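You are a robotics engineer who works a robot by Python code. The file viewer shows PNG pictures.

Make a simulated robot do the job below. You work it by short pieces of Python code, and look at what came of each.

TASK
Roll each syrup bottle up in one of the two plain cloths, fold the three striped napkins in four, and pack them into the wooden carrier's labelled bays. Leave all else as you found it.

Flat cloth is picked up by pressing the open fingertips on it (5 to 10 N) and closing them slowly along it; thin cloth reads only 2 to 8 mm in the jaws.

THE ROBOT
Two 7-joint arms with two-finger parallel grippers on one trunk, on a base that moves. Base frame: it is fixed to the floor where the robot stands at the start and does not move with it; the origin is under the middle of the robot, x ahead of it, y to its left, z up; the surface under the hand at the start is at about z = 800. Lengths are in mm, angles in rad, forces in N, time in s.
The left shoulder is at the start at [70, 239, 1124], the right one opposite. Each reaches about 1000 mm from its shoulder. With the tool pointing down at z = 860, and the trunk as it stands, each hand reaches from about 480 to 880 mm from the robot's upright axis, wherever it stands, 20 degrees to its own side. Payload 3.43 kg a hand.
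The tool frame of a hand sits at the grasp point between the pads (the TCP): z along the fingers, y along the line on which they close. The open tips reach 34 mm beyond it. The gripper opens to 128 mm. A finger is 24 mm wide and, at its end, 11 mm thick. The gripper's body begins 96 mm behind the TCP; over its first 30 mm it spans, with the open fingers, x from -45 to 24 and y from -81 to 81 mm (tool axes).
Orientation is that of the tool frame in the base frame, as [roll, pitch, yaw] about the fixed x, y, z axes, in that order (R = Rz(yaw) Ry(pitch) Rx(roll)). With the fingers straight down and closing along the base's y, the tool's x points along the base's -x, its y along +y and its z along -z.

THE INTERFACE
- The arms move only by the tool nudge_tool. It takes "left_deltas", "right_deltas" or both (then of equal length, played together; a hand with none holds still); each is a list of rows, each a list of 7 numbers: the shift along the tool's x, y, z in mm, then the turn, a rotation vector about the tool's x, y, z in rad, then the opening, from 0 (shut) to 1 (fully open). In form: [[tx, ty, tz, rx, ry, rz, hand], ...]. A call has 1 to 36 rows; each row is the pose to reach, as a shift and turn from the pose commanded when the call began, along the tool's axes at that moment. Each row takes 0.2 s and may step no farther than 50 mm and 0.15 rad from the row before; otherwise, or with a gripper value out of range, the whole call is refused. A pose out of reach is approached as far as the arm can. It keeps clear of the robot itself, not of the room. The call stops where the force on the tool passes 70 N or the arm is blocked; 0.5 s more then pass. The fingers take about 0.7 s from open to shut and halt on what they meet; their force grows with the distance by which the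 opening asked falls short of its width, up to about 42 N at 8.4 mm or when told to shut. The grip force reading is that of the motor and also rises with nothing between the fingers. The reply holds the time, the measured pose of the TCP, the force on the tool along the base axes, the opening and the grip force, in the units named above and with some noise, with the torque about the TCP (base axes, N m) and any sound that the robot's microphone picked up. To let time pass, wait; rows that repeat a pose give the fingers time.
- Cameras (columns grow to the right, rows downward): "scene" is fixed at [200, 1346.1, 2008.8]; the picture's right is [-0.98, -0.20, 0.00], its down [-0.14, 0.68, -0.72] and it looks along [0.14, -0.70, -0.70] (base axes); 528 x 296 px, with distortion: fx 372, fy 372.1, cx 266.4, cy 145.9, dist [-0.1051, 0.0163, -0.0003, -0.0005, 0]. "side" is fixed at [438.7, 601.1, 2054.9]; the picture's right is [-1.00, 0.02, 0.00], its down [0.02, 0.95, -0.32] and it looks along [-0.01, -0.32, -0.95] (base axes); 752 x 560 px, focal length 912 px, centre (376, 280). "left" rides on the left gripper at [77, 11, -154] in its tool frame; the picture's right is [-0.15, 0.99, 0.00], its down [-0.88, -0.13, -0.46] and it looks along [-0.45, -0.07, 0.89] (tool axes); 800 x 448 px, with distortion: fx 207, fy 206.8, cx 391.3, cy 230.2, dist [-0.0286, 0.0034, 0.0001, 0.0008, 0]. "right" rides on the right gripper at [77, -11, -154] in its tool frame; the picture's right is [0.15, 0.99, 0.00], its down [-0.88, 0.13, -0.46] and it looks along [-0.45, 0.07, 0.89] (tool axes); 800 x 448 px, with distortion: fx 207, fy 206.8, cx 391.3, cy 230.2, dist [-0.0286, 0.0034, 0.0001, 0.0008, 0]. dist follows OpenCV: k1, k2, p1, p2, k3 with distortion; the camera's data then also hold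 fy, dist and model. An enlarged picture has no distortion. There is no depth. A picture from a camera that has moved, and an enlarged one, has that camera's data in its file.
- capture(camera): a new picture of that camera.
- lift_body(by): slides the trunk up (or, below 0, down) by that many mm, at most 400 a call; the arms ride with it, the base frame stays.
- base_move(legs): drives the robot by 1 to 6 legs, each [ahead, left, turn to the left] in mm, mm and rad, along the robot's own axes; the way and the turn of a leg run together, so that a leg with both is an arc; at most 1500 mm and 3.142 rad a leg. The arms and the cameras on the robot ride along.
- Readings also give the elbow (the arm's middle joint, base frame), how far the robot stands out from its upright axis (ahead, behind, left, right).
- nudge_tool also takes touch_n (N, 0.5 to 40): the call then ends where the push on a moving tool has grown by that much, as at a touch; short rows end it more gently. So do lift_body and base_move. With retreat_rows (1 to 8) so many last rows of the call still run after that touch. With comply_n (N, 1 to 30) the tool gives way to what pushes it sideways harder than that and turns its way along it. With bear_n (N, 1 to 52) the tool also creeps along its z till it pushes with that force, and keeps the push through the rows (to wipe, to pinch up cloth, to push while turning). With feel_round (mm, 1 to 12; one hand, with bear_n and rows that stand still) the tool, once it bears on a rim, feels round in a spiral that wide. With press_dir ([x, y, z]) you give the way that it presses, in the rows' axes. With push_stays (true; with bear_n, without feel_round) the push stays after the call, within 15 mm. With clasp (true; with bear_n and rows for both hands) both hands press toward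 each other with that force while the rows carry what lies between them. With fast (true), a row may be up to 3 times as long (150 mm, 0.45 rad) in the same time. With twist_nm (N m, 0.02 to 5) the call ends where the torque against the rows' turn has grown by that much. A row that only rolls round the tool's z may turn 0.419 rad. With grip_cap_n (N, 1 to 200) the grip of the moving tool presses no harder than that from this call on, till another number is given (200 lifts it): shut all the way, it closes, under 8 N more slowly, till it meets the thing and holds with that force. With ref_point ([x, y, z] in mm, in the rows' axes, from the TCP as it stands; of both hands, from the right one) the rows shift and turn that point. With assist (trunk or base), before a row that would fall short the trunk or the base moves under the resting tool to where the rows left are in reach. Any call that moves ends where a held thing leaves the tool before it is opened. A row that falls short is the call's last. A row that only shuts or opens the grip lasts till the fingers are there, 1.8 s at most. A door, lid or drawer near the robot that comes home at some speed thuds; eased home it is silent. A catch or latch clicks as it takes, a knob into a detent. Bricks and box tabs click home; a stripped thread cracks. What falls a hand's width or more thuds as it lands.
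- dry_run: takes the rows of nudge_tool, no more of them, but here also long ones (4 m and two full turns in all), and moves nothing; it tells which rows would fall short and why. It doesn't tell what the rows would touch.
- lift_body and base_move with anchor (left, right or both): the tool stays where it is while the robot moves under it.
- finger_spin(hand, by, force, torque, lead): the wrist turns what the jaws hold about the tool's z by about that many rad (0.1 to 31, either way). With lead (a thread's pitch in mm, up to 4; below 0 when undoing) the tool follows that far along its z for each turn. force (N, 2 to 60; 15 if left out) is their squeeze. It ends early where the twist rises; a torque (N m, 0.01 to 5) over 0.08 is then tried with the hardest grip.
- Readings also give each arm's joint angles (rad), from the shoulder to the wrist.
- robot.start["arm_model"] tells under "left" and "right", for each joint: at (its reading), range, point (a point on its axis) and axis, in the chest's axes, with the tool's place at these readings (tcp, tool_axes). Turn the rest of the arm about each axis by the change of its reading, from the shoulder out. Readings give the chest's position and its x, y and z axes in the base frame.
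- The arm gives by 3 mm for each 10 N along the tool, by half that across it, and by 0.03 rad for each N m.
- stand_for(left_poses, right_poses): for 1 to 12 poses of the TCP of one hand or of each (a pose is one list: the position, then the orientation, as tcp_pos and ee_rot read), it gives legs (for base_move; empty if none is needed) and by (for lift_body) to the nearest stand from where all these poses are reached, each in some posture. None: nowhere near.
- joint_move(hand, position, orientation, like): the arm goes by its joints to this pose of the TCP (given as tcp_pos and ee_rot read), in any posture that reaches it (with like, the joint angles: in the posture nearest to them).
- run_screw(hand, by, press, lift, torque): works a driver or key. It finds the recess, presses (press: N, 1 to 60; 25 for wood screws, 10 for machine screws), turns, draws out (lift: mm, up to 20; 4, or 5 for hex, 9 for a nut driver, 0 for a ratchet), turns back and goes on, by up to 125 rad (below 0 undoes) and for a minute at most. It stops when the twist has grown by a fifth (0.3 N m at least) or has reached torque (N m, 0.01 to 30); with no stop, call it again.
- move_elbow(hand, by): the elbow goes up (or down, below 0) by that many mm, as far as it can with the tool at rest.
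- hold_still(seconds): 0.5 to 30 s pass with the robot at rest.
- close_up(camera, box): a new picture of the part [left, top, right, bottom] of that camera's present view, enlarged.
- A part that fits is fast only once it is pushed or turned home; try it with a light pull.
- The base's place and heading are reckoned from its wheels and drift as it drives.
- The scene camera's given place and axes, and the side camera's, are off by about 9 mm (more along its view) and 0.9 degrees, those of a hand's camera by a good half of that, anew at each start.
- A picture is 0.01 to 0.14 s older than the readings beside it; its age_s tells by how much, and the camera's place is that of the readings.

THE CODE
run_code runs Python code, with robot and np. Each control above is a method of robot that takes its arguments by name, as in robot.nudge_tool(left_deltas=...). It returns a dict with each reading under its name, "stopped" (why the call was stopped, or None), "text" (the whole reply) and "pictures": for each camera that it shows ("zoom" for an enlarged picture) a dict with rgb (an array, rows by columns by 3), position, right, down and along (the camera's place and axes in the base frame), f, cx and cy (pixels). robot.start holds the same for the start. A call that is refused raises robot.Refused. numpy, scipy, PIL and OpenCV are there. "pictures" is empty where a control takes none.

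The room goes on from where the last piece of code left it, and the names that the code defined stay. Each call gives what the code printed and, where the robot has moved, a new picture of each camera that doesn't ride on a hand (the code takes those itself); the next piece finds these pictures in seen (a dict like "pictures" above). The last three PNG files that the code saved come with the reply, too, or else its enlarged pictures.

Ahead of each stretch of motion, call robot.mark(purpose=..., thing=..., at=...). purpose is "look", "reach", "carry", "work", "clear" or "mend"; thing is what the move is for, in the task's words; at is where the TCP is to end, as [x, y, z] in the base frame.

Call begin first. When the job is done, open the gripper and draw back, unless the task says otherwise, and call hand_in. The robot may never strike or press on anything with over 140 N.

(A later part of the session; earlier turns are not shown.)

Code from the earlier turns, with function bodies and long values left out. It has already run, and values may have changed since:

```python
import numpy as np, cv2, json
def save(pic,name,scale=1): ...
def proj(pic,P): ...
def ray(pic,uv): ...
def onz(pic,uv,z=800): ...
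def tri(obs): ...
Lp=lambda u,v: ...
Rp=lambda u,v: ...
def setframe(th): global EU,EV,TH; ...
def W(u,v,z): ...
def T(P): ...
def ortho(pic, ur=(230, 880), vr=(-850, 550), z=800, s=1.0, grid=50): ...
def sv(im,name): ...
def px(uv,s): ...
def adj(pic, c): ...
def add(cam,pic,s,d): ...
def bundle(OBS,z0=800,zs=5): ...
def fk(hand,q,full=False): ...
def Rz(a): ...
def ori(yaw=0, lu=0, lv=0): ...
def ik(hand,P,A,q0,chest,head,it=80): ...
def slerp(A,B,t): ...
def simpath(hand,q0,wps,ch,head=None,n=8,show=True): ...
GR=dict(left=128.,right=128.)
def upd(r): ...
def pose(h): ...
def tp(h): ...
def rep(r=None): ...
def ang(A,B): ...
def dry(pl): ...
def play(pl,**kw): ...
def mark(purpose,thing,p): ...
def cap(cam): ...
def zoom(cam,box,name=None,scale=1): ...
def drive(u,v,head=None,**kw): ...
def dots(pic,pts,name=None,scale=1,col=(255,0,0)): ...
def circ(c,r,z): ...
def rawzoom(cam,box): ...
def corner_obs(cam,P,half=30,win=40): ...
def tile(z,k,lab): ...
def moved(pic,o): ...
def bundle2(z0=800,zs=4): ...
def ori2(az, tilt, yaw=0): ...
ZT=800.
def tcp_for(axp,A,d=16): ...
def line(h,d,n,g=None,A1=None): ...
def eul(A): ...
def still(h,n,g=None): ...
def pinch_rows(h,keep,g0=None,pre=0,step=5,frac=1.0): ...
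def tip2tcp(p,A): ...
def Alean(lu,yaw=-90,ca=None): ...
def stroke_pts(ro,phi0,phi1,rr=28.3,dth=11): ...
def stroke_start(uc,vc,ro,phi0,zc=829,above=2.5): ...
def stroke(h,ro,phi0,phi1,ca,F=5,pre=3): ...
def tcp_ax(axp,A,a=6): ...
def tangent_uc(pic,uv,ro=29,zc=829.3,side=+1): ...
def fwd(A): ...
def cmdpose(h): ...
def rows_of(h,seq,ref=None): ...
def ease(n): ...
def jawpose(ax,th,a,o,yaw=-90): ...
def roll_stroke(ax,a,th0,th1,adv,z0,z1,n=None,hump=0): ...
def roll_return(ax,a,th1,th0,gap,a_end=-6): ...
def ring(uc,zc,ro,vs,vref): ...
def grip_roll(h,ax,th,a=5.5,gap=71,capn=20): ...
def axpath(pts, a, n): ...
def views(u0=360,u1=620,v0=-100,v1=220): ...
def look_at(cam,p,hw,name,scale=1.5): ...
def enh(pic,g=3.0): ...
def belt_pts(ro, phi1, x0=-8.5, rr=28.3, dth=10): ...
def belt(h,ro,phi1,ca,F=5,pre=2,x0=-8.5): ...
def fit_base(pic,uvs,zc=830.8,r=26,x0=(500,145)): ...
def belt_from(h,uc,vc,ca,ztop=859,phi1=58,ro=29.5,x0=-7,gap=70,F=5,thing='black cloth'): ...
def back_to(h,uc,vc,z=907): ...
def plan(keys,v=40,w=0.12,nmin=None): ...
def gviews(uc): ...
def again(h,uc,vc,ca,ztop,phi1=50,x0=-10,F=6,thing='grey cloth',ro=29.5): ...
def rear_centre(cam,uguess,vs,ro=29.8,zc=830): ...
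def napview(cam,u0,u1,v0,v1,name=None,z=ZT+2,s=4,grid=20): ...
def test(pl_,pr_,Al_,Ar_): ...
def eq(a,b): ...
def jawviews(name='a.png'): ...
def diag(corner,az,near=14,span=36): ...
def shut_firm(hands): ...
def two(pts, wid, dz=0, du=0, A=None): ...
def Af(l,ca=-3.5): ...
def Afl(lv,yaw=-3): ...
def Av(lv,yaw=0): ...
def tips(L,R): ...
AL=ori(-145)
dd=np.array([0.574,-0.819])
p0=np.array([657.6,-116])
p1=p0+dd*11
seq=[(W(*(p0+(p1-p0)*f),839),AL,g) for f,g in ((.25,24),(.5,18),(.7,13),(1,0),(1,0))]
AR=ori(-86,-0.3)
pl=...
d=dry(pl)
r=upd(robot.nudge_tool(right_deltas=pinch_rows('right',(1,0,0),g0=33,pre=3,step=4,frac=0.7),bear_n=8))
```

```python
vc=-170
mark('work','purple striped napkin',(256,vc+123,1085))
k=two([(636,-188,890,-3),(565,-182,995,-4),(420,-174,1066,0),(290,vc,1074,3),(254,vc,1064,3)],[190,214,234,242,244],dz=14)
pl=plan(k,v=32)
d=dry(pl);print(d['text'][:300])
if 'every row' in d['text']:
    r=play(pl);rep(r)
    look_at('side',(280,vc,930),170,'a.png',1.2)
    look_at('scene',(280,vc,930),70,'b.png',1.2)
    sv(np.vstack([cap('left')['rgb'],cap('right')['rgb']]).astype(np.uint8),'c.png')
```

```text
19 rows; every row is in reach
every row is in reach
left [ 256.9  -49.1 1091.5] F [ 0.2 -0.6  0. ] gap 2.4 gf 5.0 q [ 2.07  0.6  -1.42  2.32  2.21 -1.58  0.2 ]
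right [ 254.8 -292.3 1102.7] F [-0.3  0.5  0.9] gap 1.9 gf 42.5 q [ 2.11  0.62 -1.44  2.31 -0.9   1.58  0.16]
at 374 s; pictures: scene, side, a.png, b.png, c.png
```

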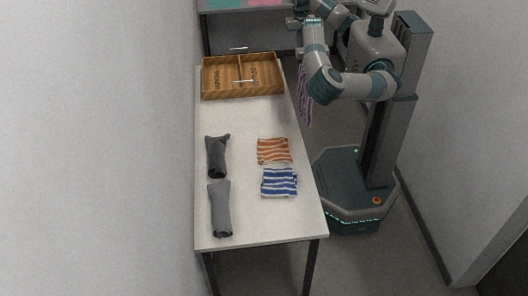

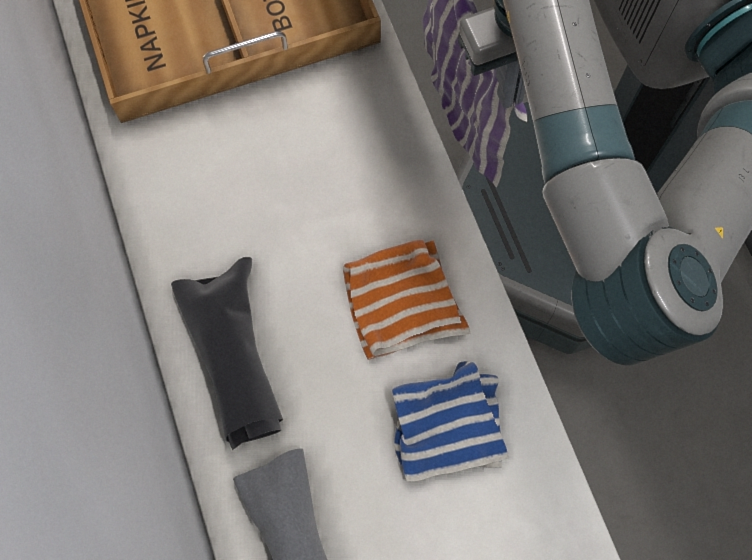

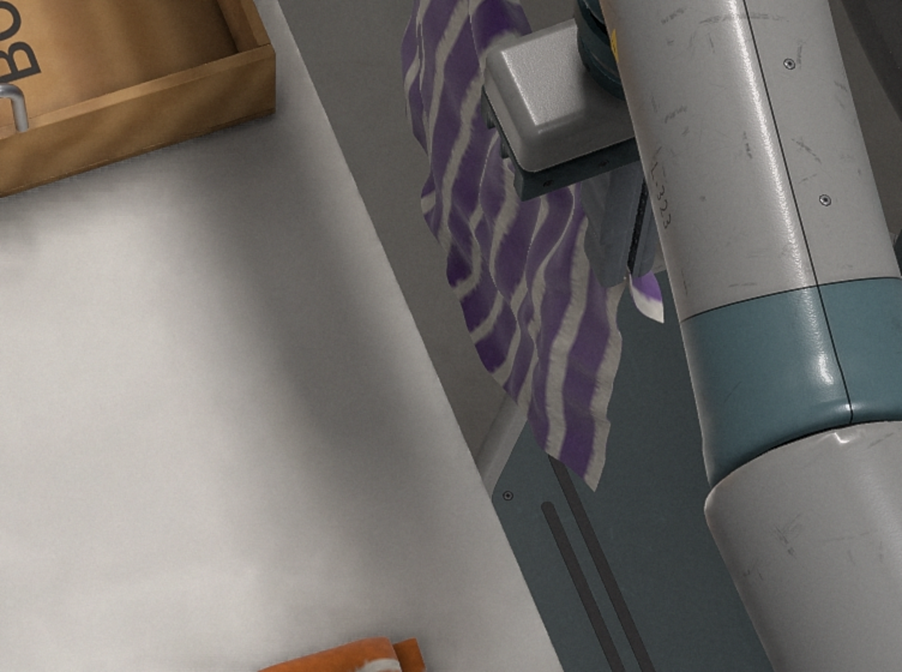

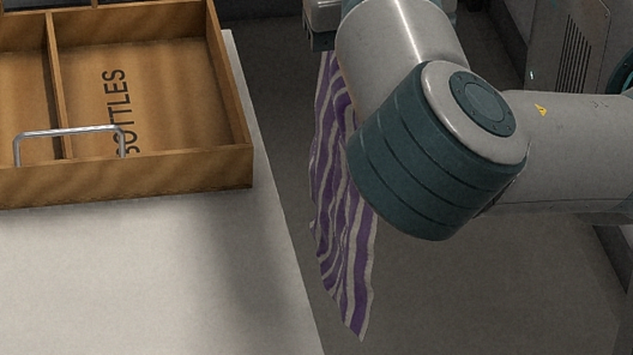

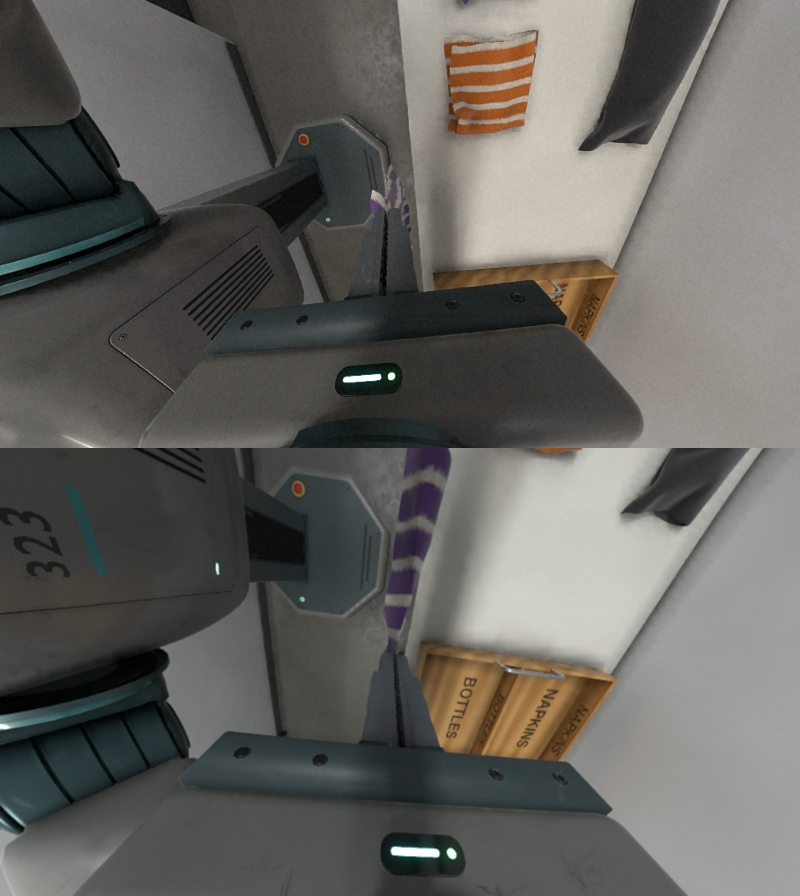

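```python
r=play({'left':line('left',(0,11,-18),6),'right':line('right',(0,-11,-18),6)},touch_n=3);rep(r)
WID=tp('left')[1]-tp('right')[1]-(4 if r['stopped'] else 2);print(WID)
k=two([(253,vc,1020,3),(266,vc,990,3),(305,vc,968,2),(380,vc,940,2),(480,vc,902,7),(585,vc,876,12)],WID,dz=14)
mark('work','purple striped napkin',k['left'][-1][0])
r=play(plan(k,v=26));rep(r)
napview('side',320,640,-350,30,'a.png',s=3,grid=20)
zl=zoom('left',[230,100,480,290]);zr=zoom('right',[230,100,480,290])
sv(np.hstack([ortho(zl,(330,600),(-130,20),ZT+1,s=3.5,grid=10),ortho(zr,(330,600),(-350,-200),ZT+1,s=3.5,grid=10)]),'b.png')
```

```text
STOPPED: stopped in row 6 (right hand): the force on the tool changed by as much as was asked; the commanded pose now lies on the row's line, as far along as the tool got
left [ 256.6  -39.6 1075.5] F [ 0.4 -2.2  0.8] gap 2.4 gf 4.5 q [ 2.05  0.63 -1.45  2.36  2.18 -1.55  0.19]
right [ 254.9 -301.5 1086.9] F [-0.5  2.7  1. ] gap 1.9 gf 41.7 q [ 2.09  0.64 -1.45  2.35 -0.93  1.57  0.16]
257.89808727783804
left [592.2 -39.4 902.3] F [ 0.1 -2.   0.2] gap 2.4 gf 5.1 q [ 1.64  0.36 -1.67  1.21  1.81 -1.66 -0.71]
right [ 591.5 -299.7  916.3] F [-0.9  2.2  0.5] gap 1.9 gf 41.7 q [ 1.67  0.36 -1.68  1.2  -1.31  1.67 -0.73]
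at 381 s; pictures: scene, side, a.png, b.png
```

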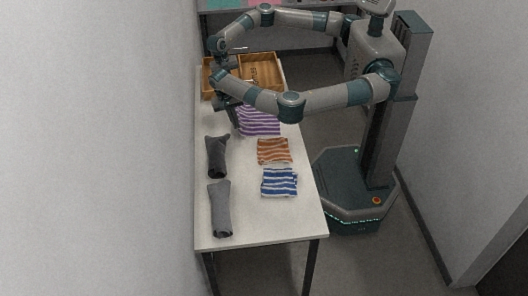

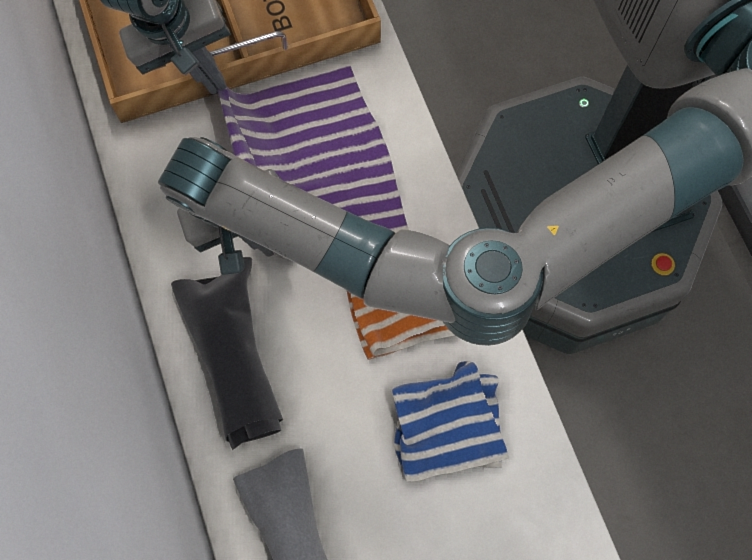

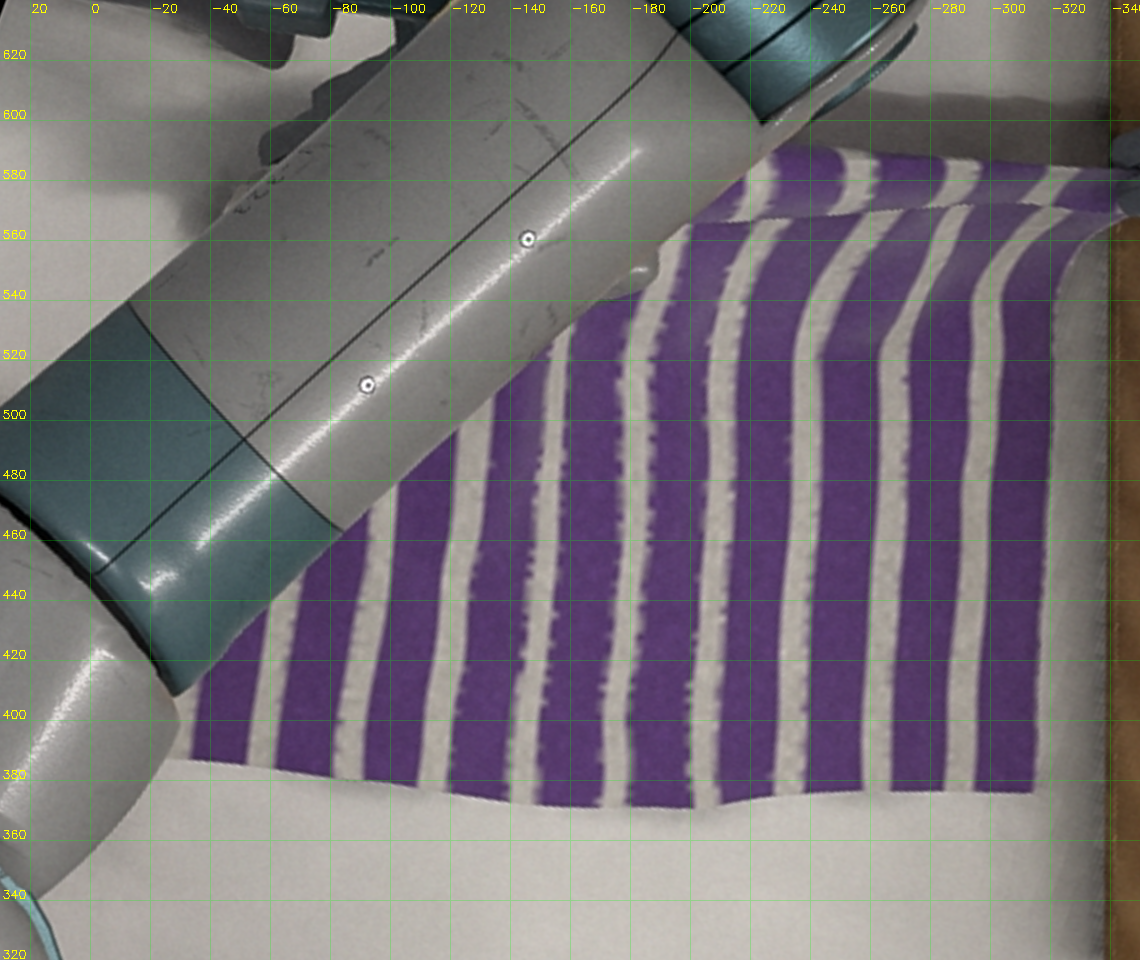

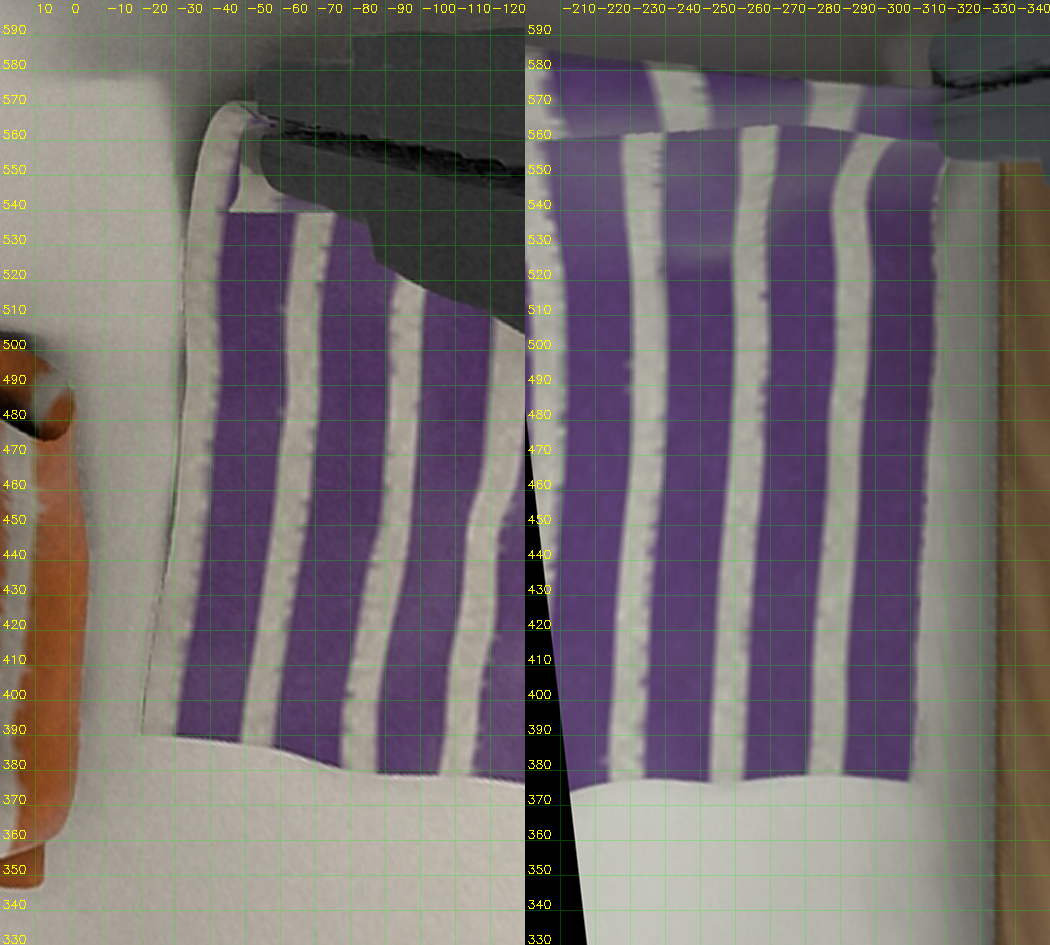

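```python
k=tips([(548,-40,884,13,0),(505,-40,862,13,-1),(472,-39.5,828,8,-2),(449,-39.5,803.6,0.6,-2)],[(535,-296.5,890,13,0),(480,-295.5,868,13,-1),(443,-294.5,830,8,-2),(418,-294.5,803.6,0.6,-2)])
mark('work','purple striped napkin',(449,-39.5,836))
r=play(plan(k,v=19));rep(r)
jawviews('a.png')
napview('side',330,570,-350,30,'b.png',s=3,grid=20)
for h in('left','right'): A=pose(h)[1];print(h,'lean u',np.degrees(-T(A[:,2])[0]).round(2))
```

```text
left [449.2 -39.2 838. ] F [0.6 0.4 0.4] gap 2.4 gf 5.1 q [ 1.6   0.59 -1.74  1.96  1.54 -1.42 -0.22]
right [ 419.  -293.6  837.2] F [-0.3  0.5  1.7] gap 1.9 gf 41.9 q [ 1.61  0.6  -1.76  2.05 -1.61  1.4  -0.08]
left lean u 0.73
right lean u 0.77
at 385 s; pictures: scene, side, a.png, b.png
```

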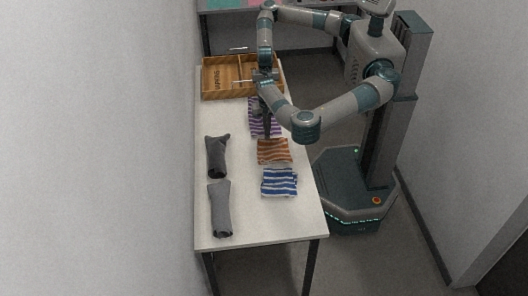

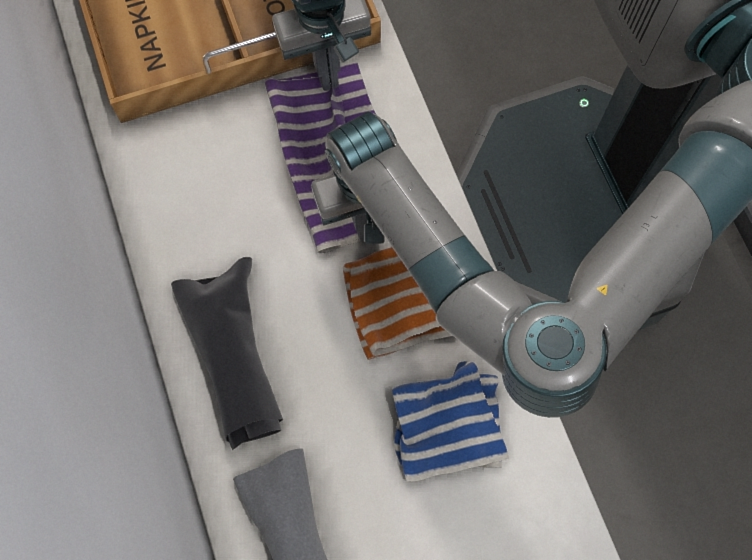

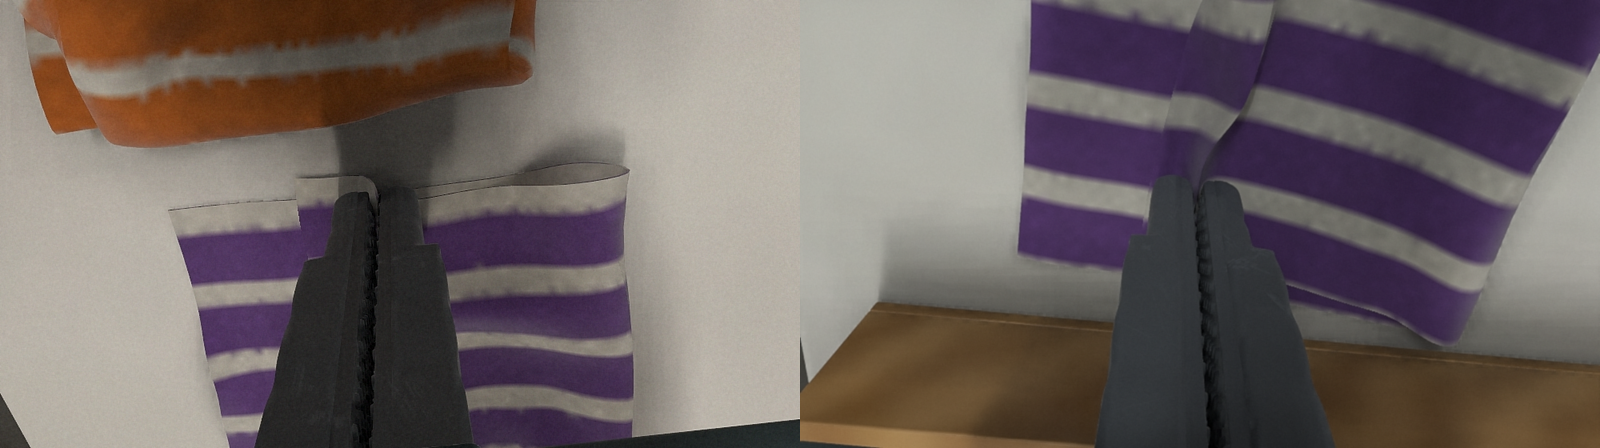

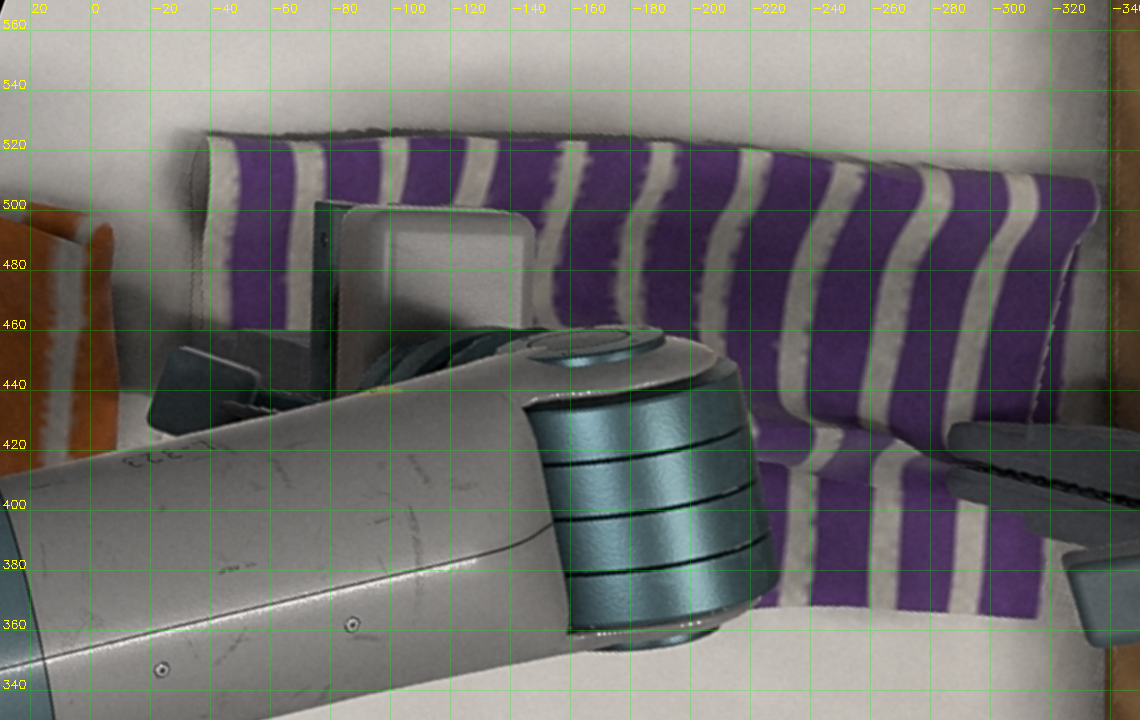

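```python
def spread(g0,gs): return [[0,-(g-g0)/2,0,0,0,0,g/128] for g in gs]
rows=[[0,0,0,0,0,0,0.]]*3+spread(2,(13,17,21))
r=upd(robot.nudge_tool(left_deltas=rows,right_deltas=rows,bear_n=4.5));GR['left']=GR['right']=21;rep(r)
zl=zoom('left',[280,130,500,300]);zr=zoom('right',[290,100,520,290])
sv(np.hstack([ortho(zl,(340,540),(-150,-10),ZT+1,s=4.5,grid=10),ortho(zr,(340,540),(-330,-190),ZT+1,s=4.5,grid=10)]),'b.png')
```

```text
left [440.2 -38.7 835.8] F [0.8 0.2 0.9] gap 20.8 gf 0.1 q [ 1.6   0.59 -1.74  1.99  1.53 -1.42 -0.2 ]
right [ 409.7 -292.8  835.8] F [0.7 1.1 4.8] gap 21.3 gf 0.1 q [ 1.61  0.6  -1.76  2.09 -1.63  1.4  -0.04]
at 387 s; pictures: scene, side, b.png
```

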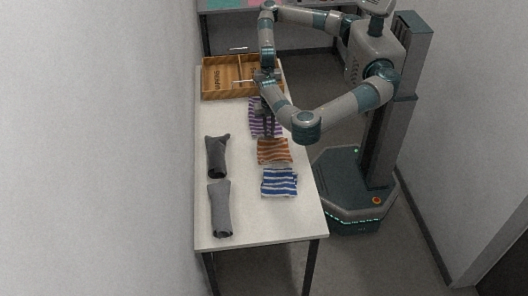

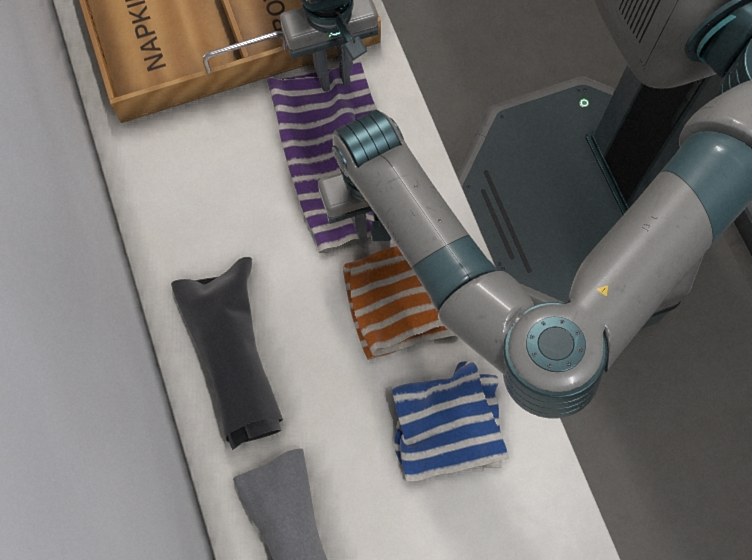

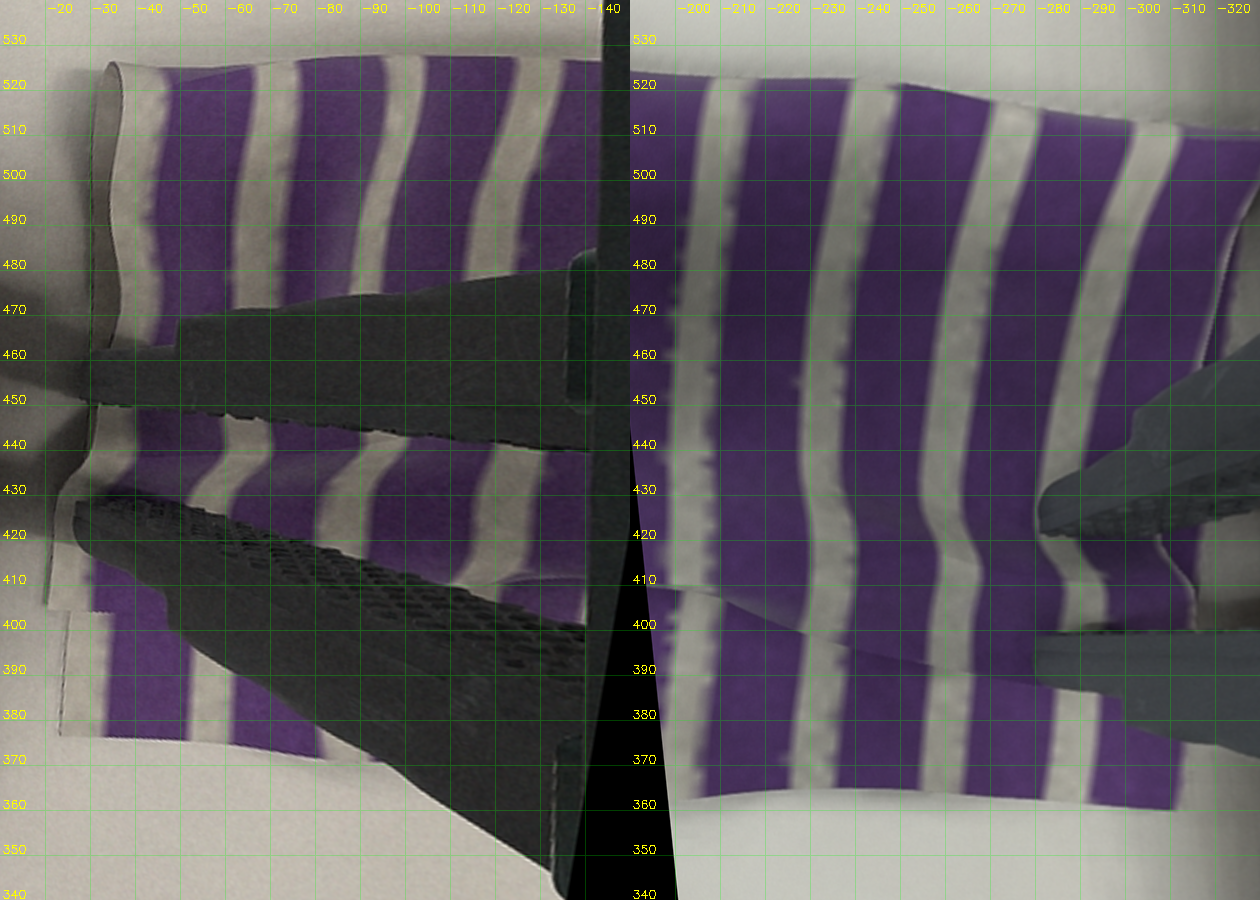

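```python
r=upd(robot.nudge_tool(left_deltas=spread(21,(21,25,29,33,37,40)),right_deltas=spread(21,(21,25,29,32,35,38)),bear_n=4.5));GR['left']=40;GR['right']=38;rep(r)
zl=zoom('left',[280,130,500,300]);zr=zoom('right',[290,20,520,290])
sv(np.hstack([ortho(zl,(340,540),(-150,-10),ZT+1,s=4.5,grid=10),ortho(zr,(340,540),(-330,-150),ZT+1,s=4.5,grid=10)]),'b.png')
look_at('scene',(430,-170,810),45,'c.png')
```

```text
left [431.1 -38.7 835.6] F [1.6 0.5 4.2] gap 40.1 gf 0.0 q [ 1.59  0.6  -1.74  2.03  1.52 -1.42 -0.17]
right [ 400.9 -292.9  835.8] F [1.3 1.7 4.9] gap 37.7 gf 0.0 q [ 1.61  0.6  -1.76  2.12 -1.63  1.41 -0.02]
at 389 s; pictures: scene, side, b.png, c.png
```

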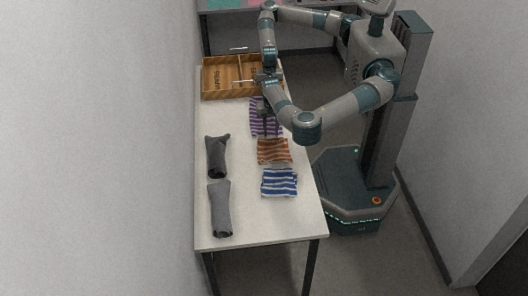

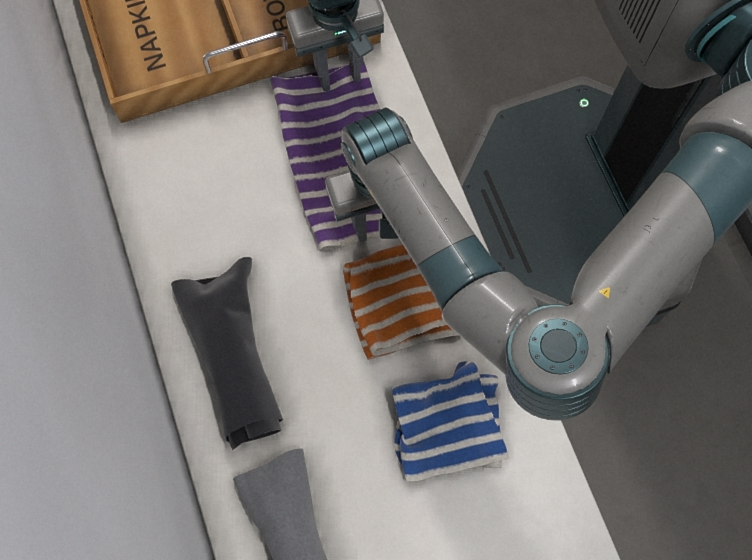

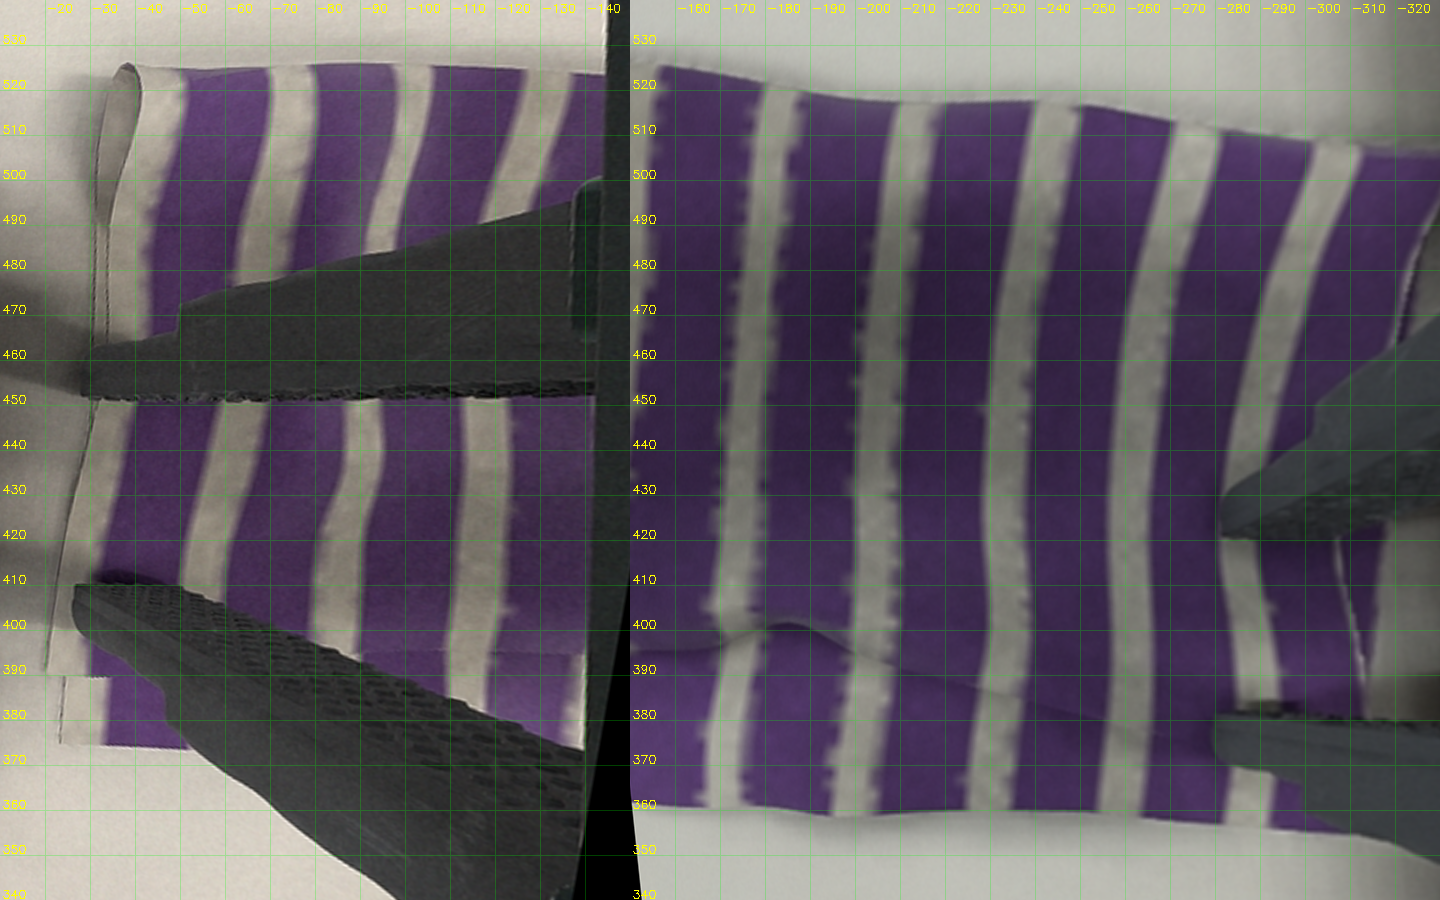

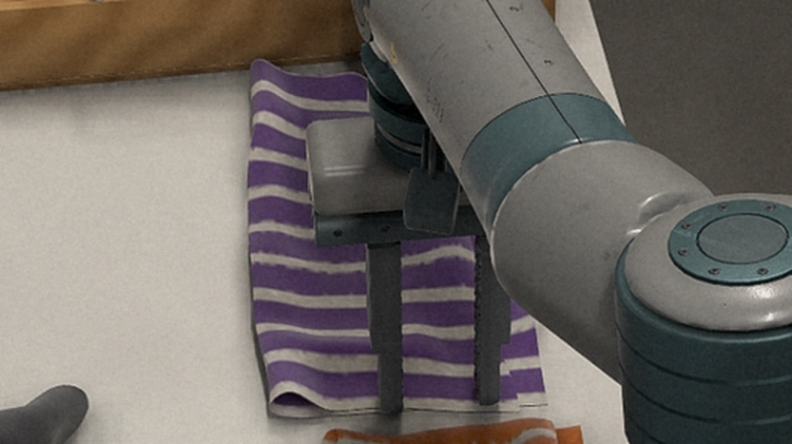

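```python
mark('reach','purple striped napkin',(444,-172,835))
A=ori(-3.5)
pl=plan({'left':[((432,-37,866),ori(-90),44),((470,60,950),ori(-90),60),((560,240,1010),ori(-90,-6),85),((595,320,1010),ori(-90,-10),92)],
 'right':[((402,-291,866),ori(-90),42),((415,-262,905),ori(-60),55),((438,-190,895),ori(-15),78),((444,-173,864),A,84)]},v=36,w=0.14)
d=dry(pl);print(d['text'][:300])
if 'every row' in d['text']:
    r=play(pl);rep(r)
    zr=zoom('right',[250,110,540,300])
    sv(ortho(zr,(330,550),(-340,10),ZT+1,s=3.5,grid=20),'a.png')
    napview('scene',330,550,-340,10,'b.png',s=3.5,grid=20)
    zs=zoom('side',[60,0,400,140],'c.png',1.5)
```

```text
16 rows; every row is in reach
every row is in reach
left [ 596.8  318.4 1008.8] F [ 0.7 -0.4 -0.5] gap 90.2 gf 0.1 q [ 1.8   0.99 -1.61  1.37  1.6  -1.59 -1.19]
right [ 443.7 -172.2  863.9] F [-0.7  0.5  0.9] gap 84.7 gf 0.1 q [ 1.61  0.3  -1.67  1.84 -1.56  1.48 -1.56]
at 393 s; pictures: scene, side, a.png, b.png, c.png
```

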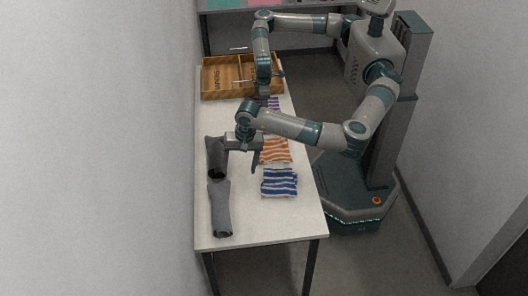

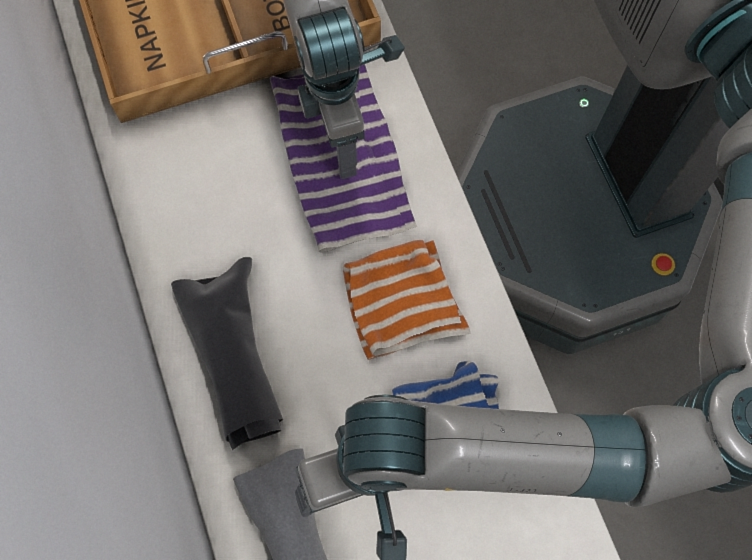

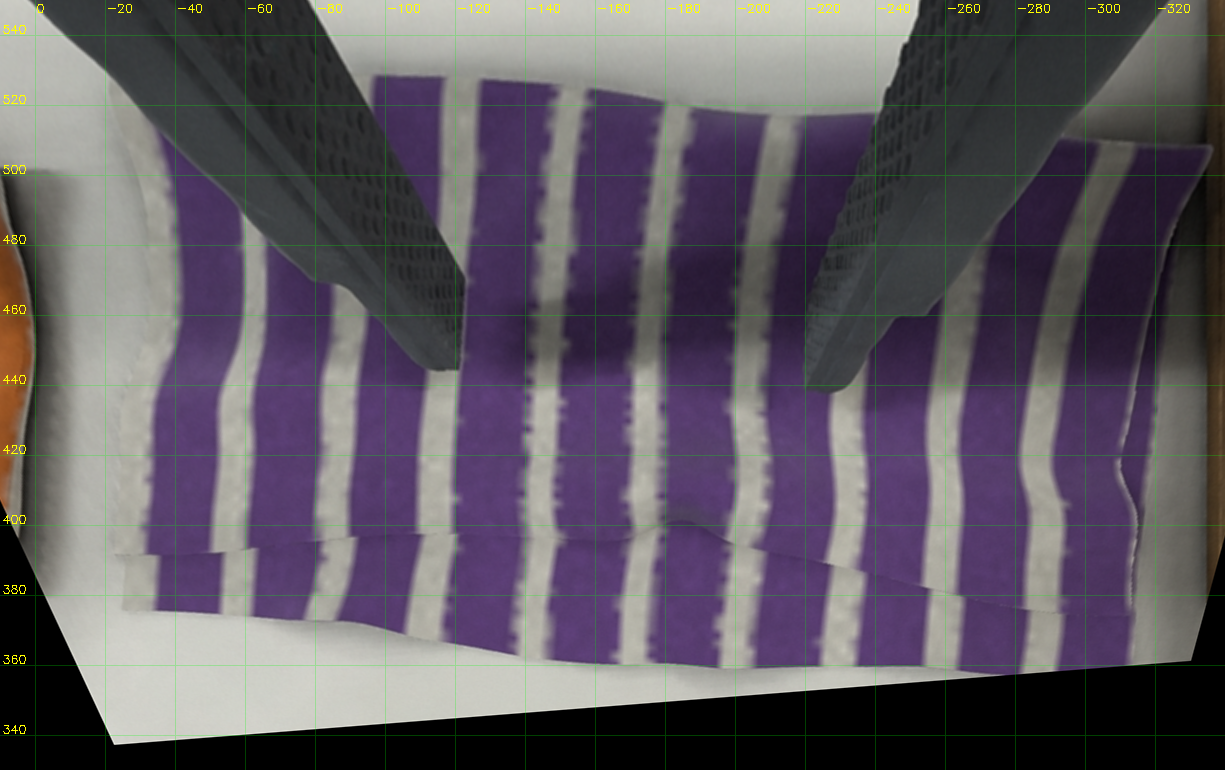

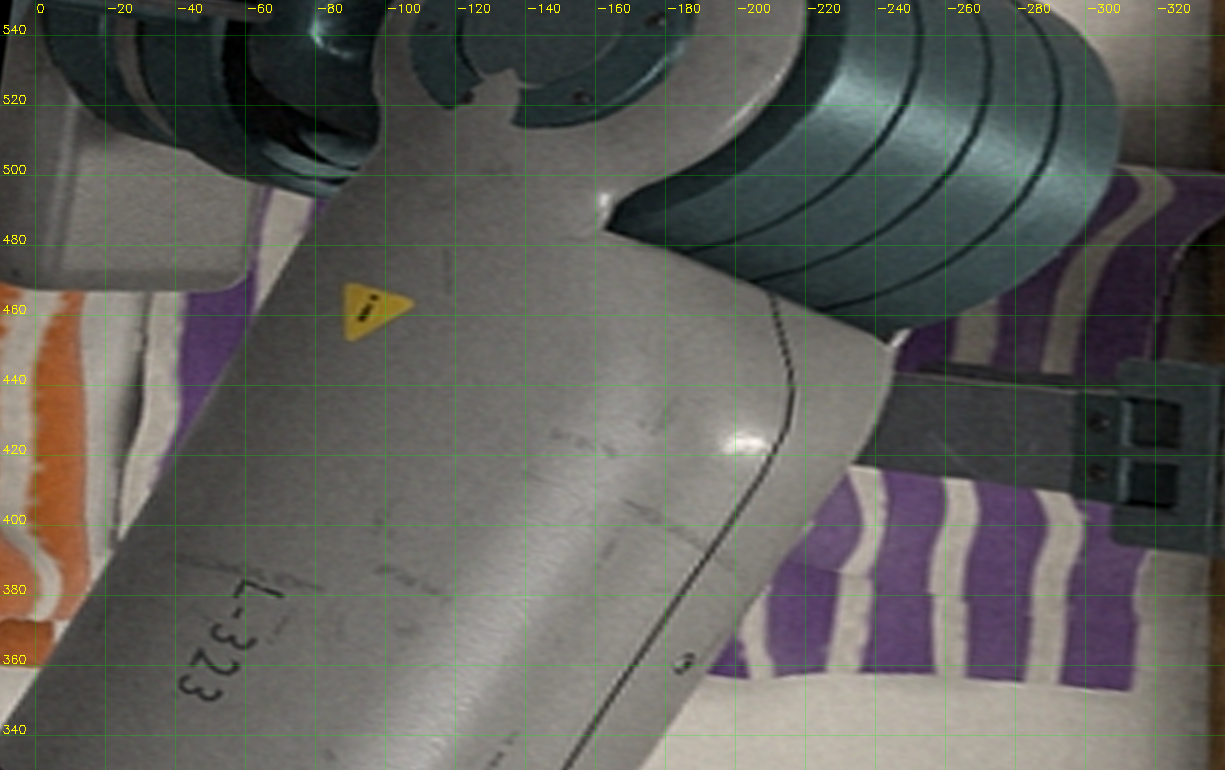

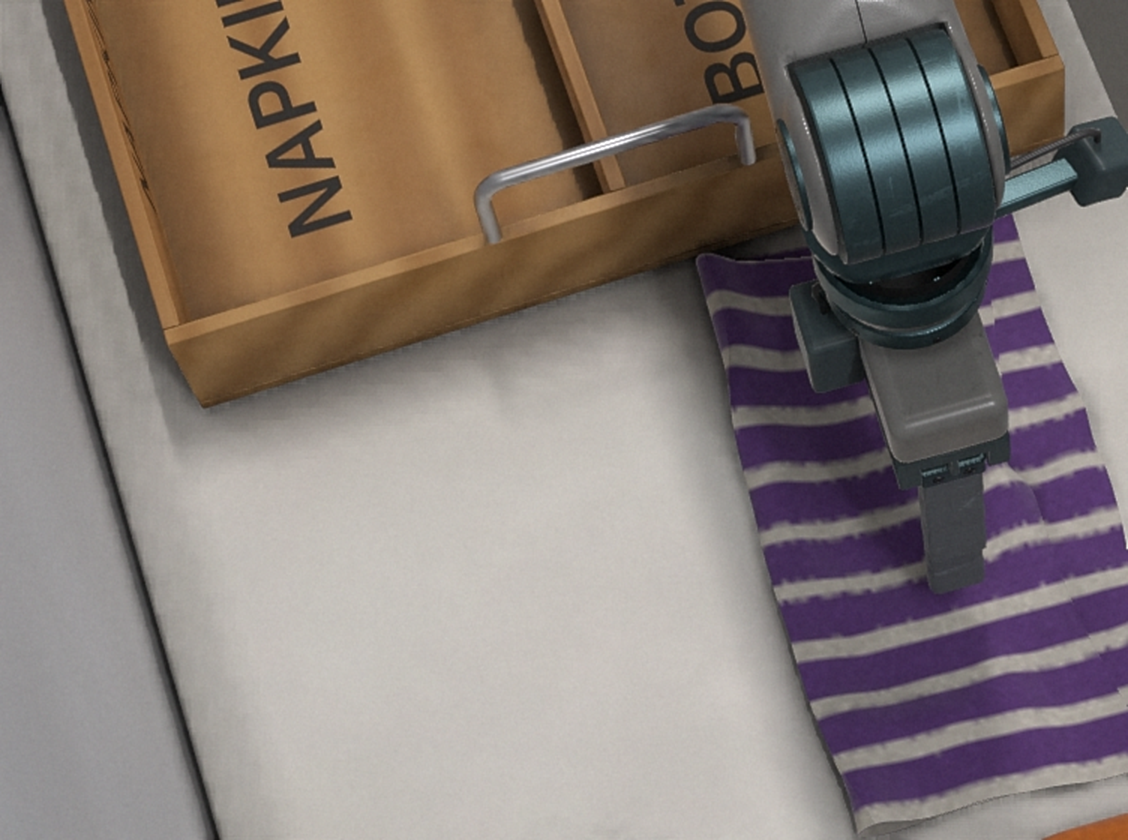

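```python
A=ori(-3.2)
r=play(plan({'right':[((446,-172.5,848),A,84.7),((446,-172.5,836.5),A,84.7)]},v=10))
rows=[[0,0,0,0,0,0,84.7/128]]*3+[[0,0,0,0,0,0,g/128] for g in np.linspace(84.7,42,9)[1:]]
r=upd(robot.nudge_tool(right_deltas=rows,bear_n=9));GR['right']=42;rep(r)
zr=zoom('right',[250,110,540,300],'b.png')
sv(ortho(zr,(330,550),(-340,10),ZT+1,s=3.5,grid=20),'a.png')
zc=zoom('scene',[190,40,300,110],'c.png',1.6)
```

```text
left [ 596.6  318.6 1008.7] F [ 0.4 -0.3 -0.5] gap 90.2 gf 0.1 q [ 1.8   0.99 -1.61  1.37  1.6  -1.59 -1.19]
right [ 446.3 -172.6  835.4] F [-0.2  0.1  8.3] gap 41.9 gf 0.1 q [ 1.58  0.3  -1.71  1.83 -1.61  1.44 -1.56]
at 397 s; pictures: scene, side, b.png, a.png, c.png
```

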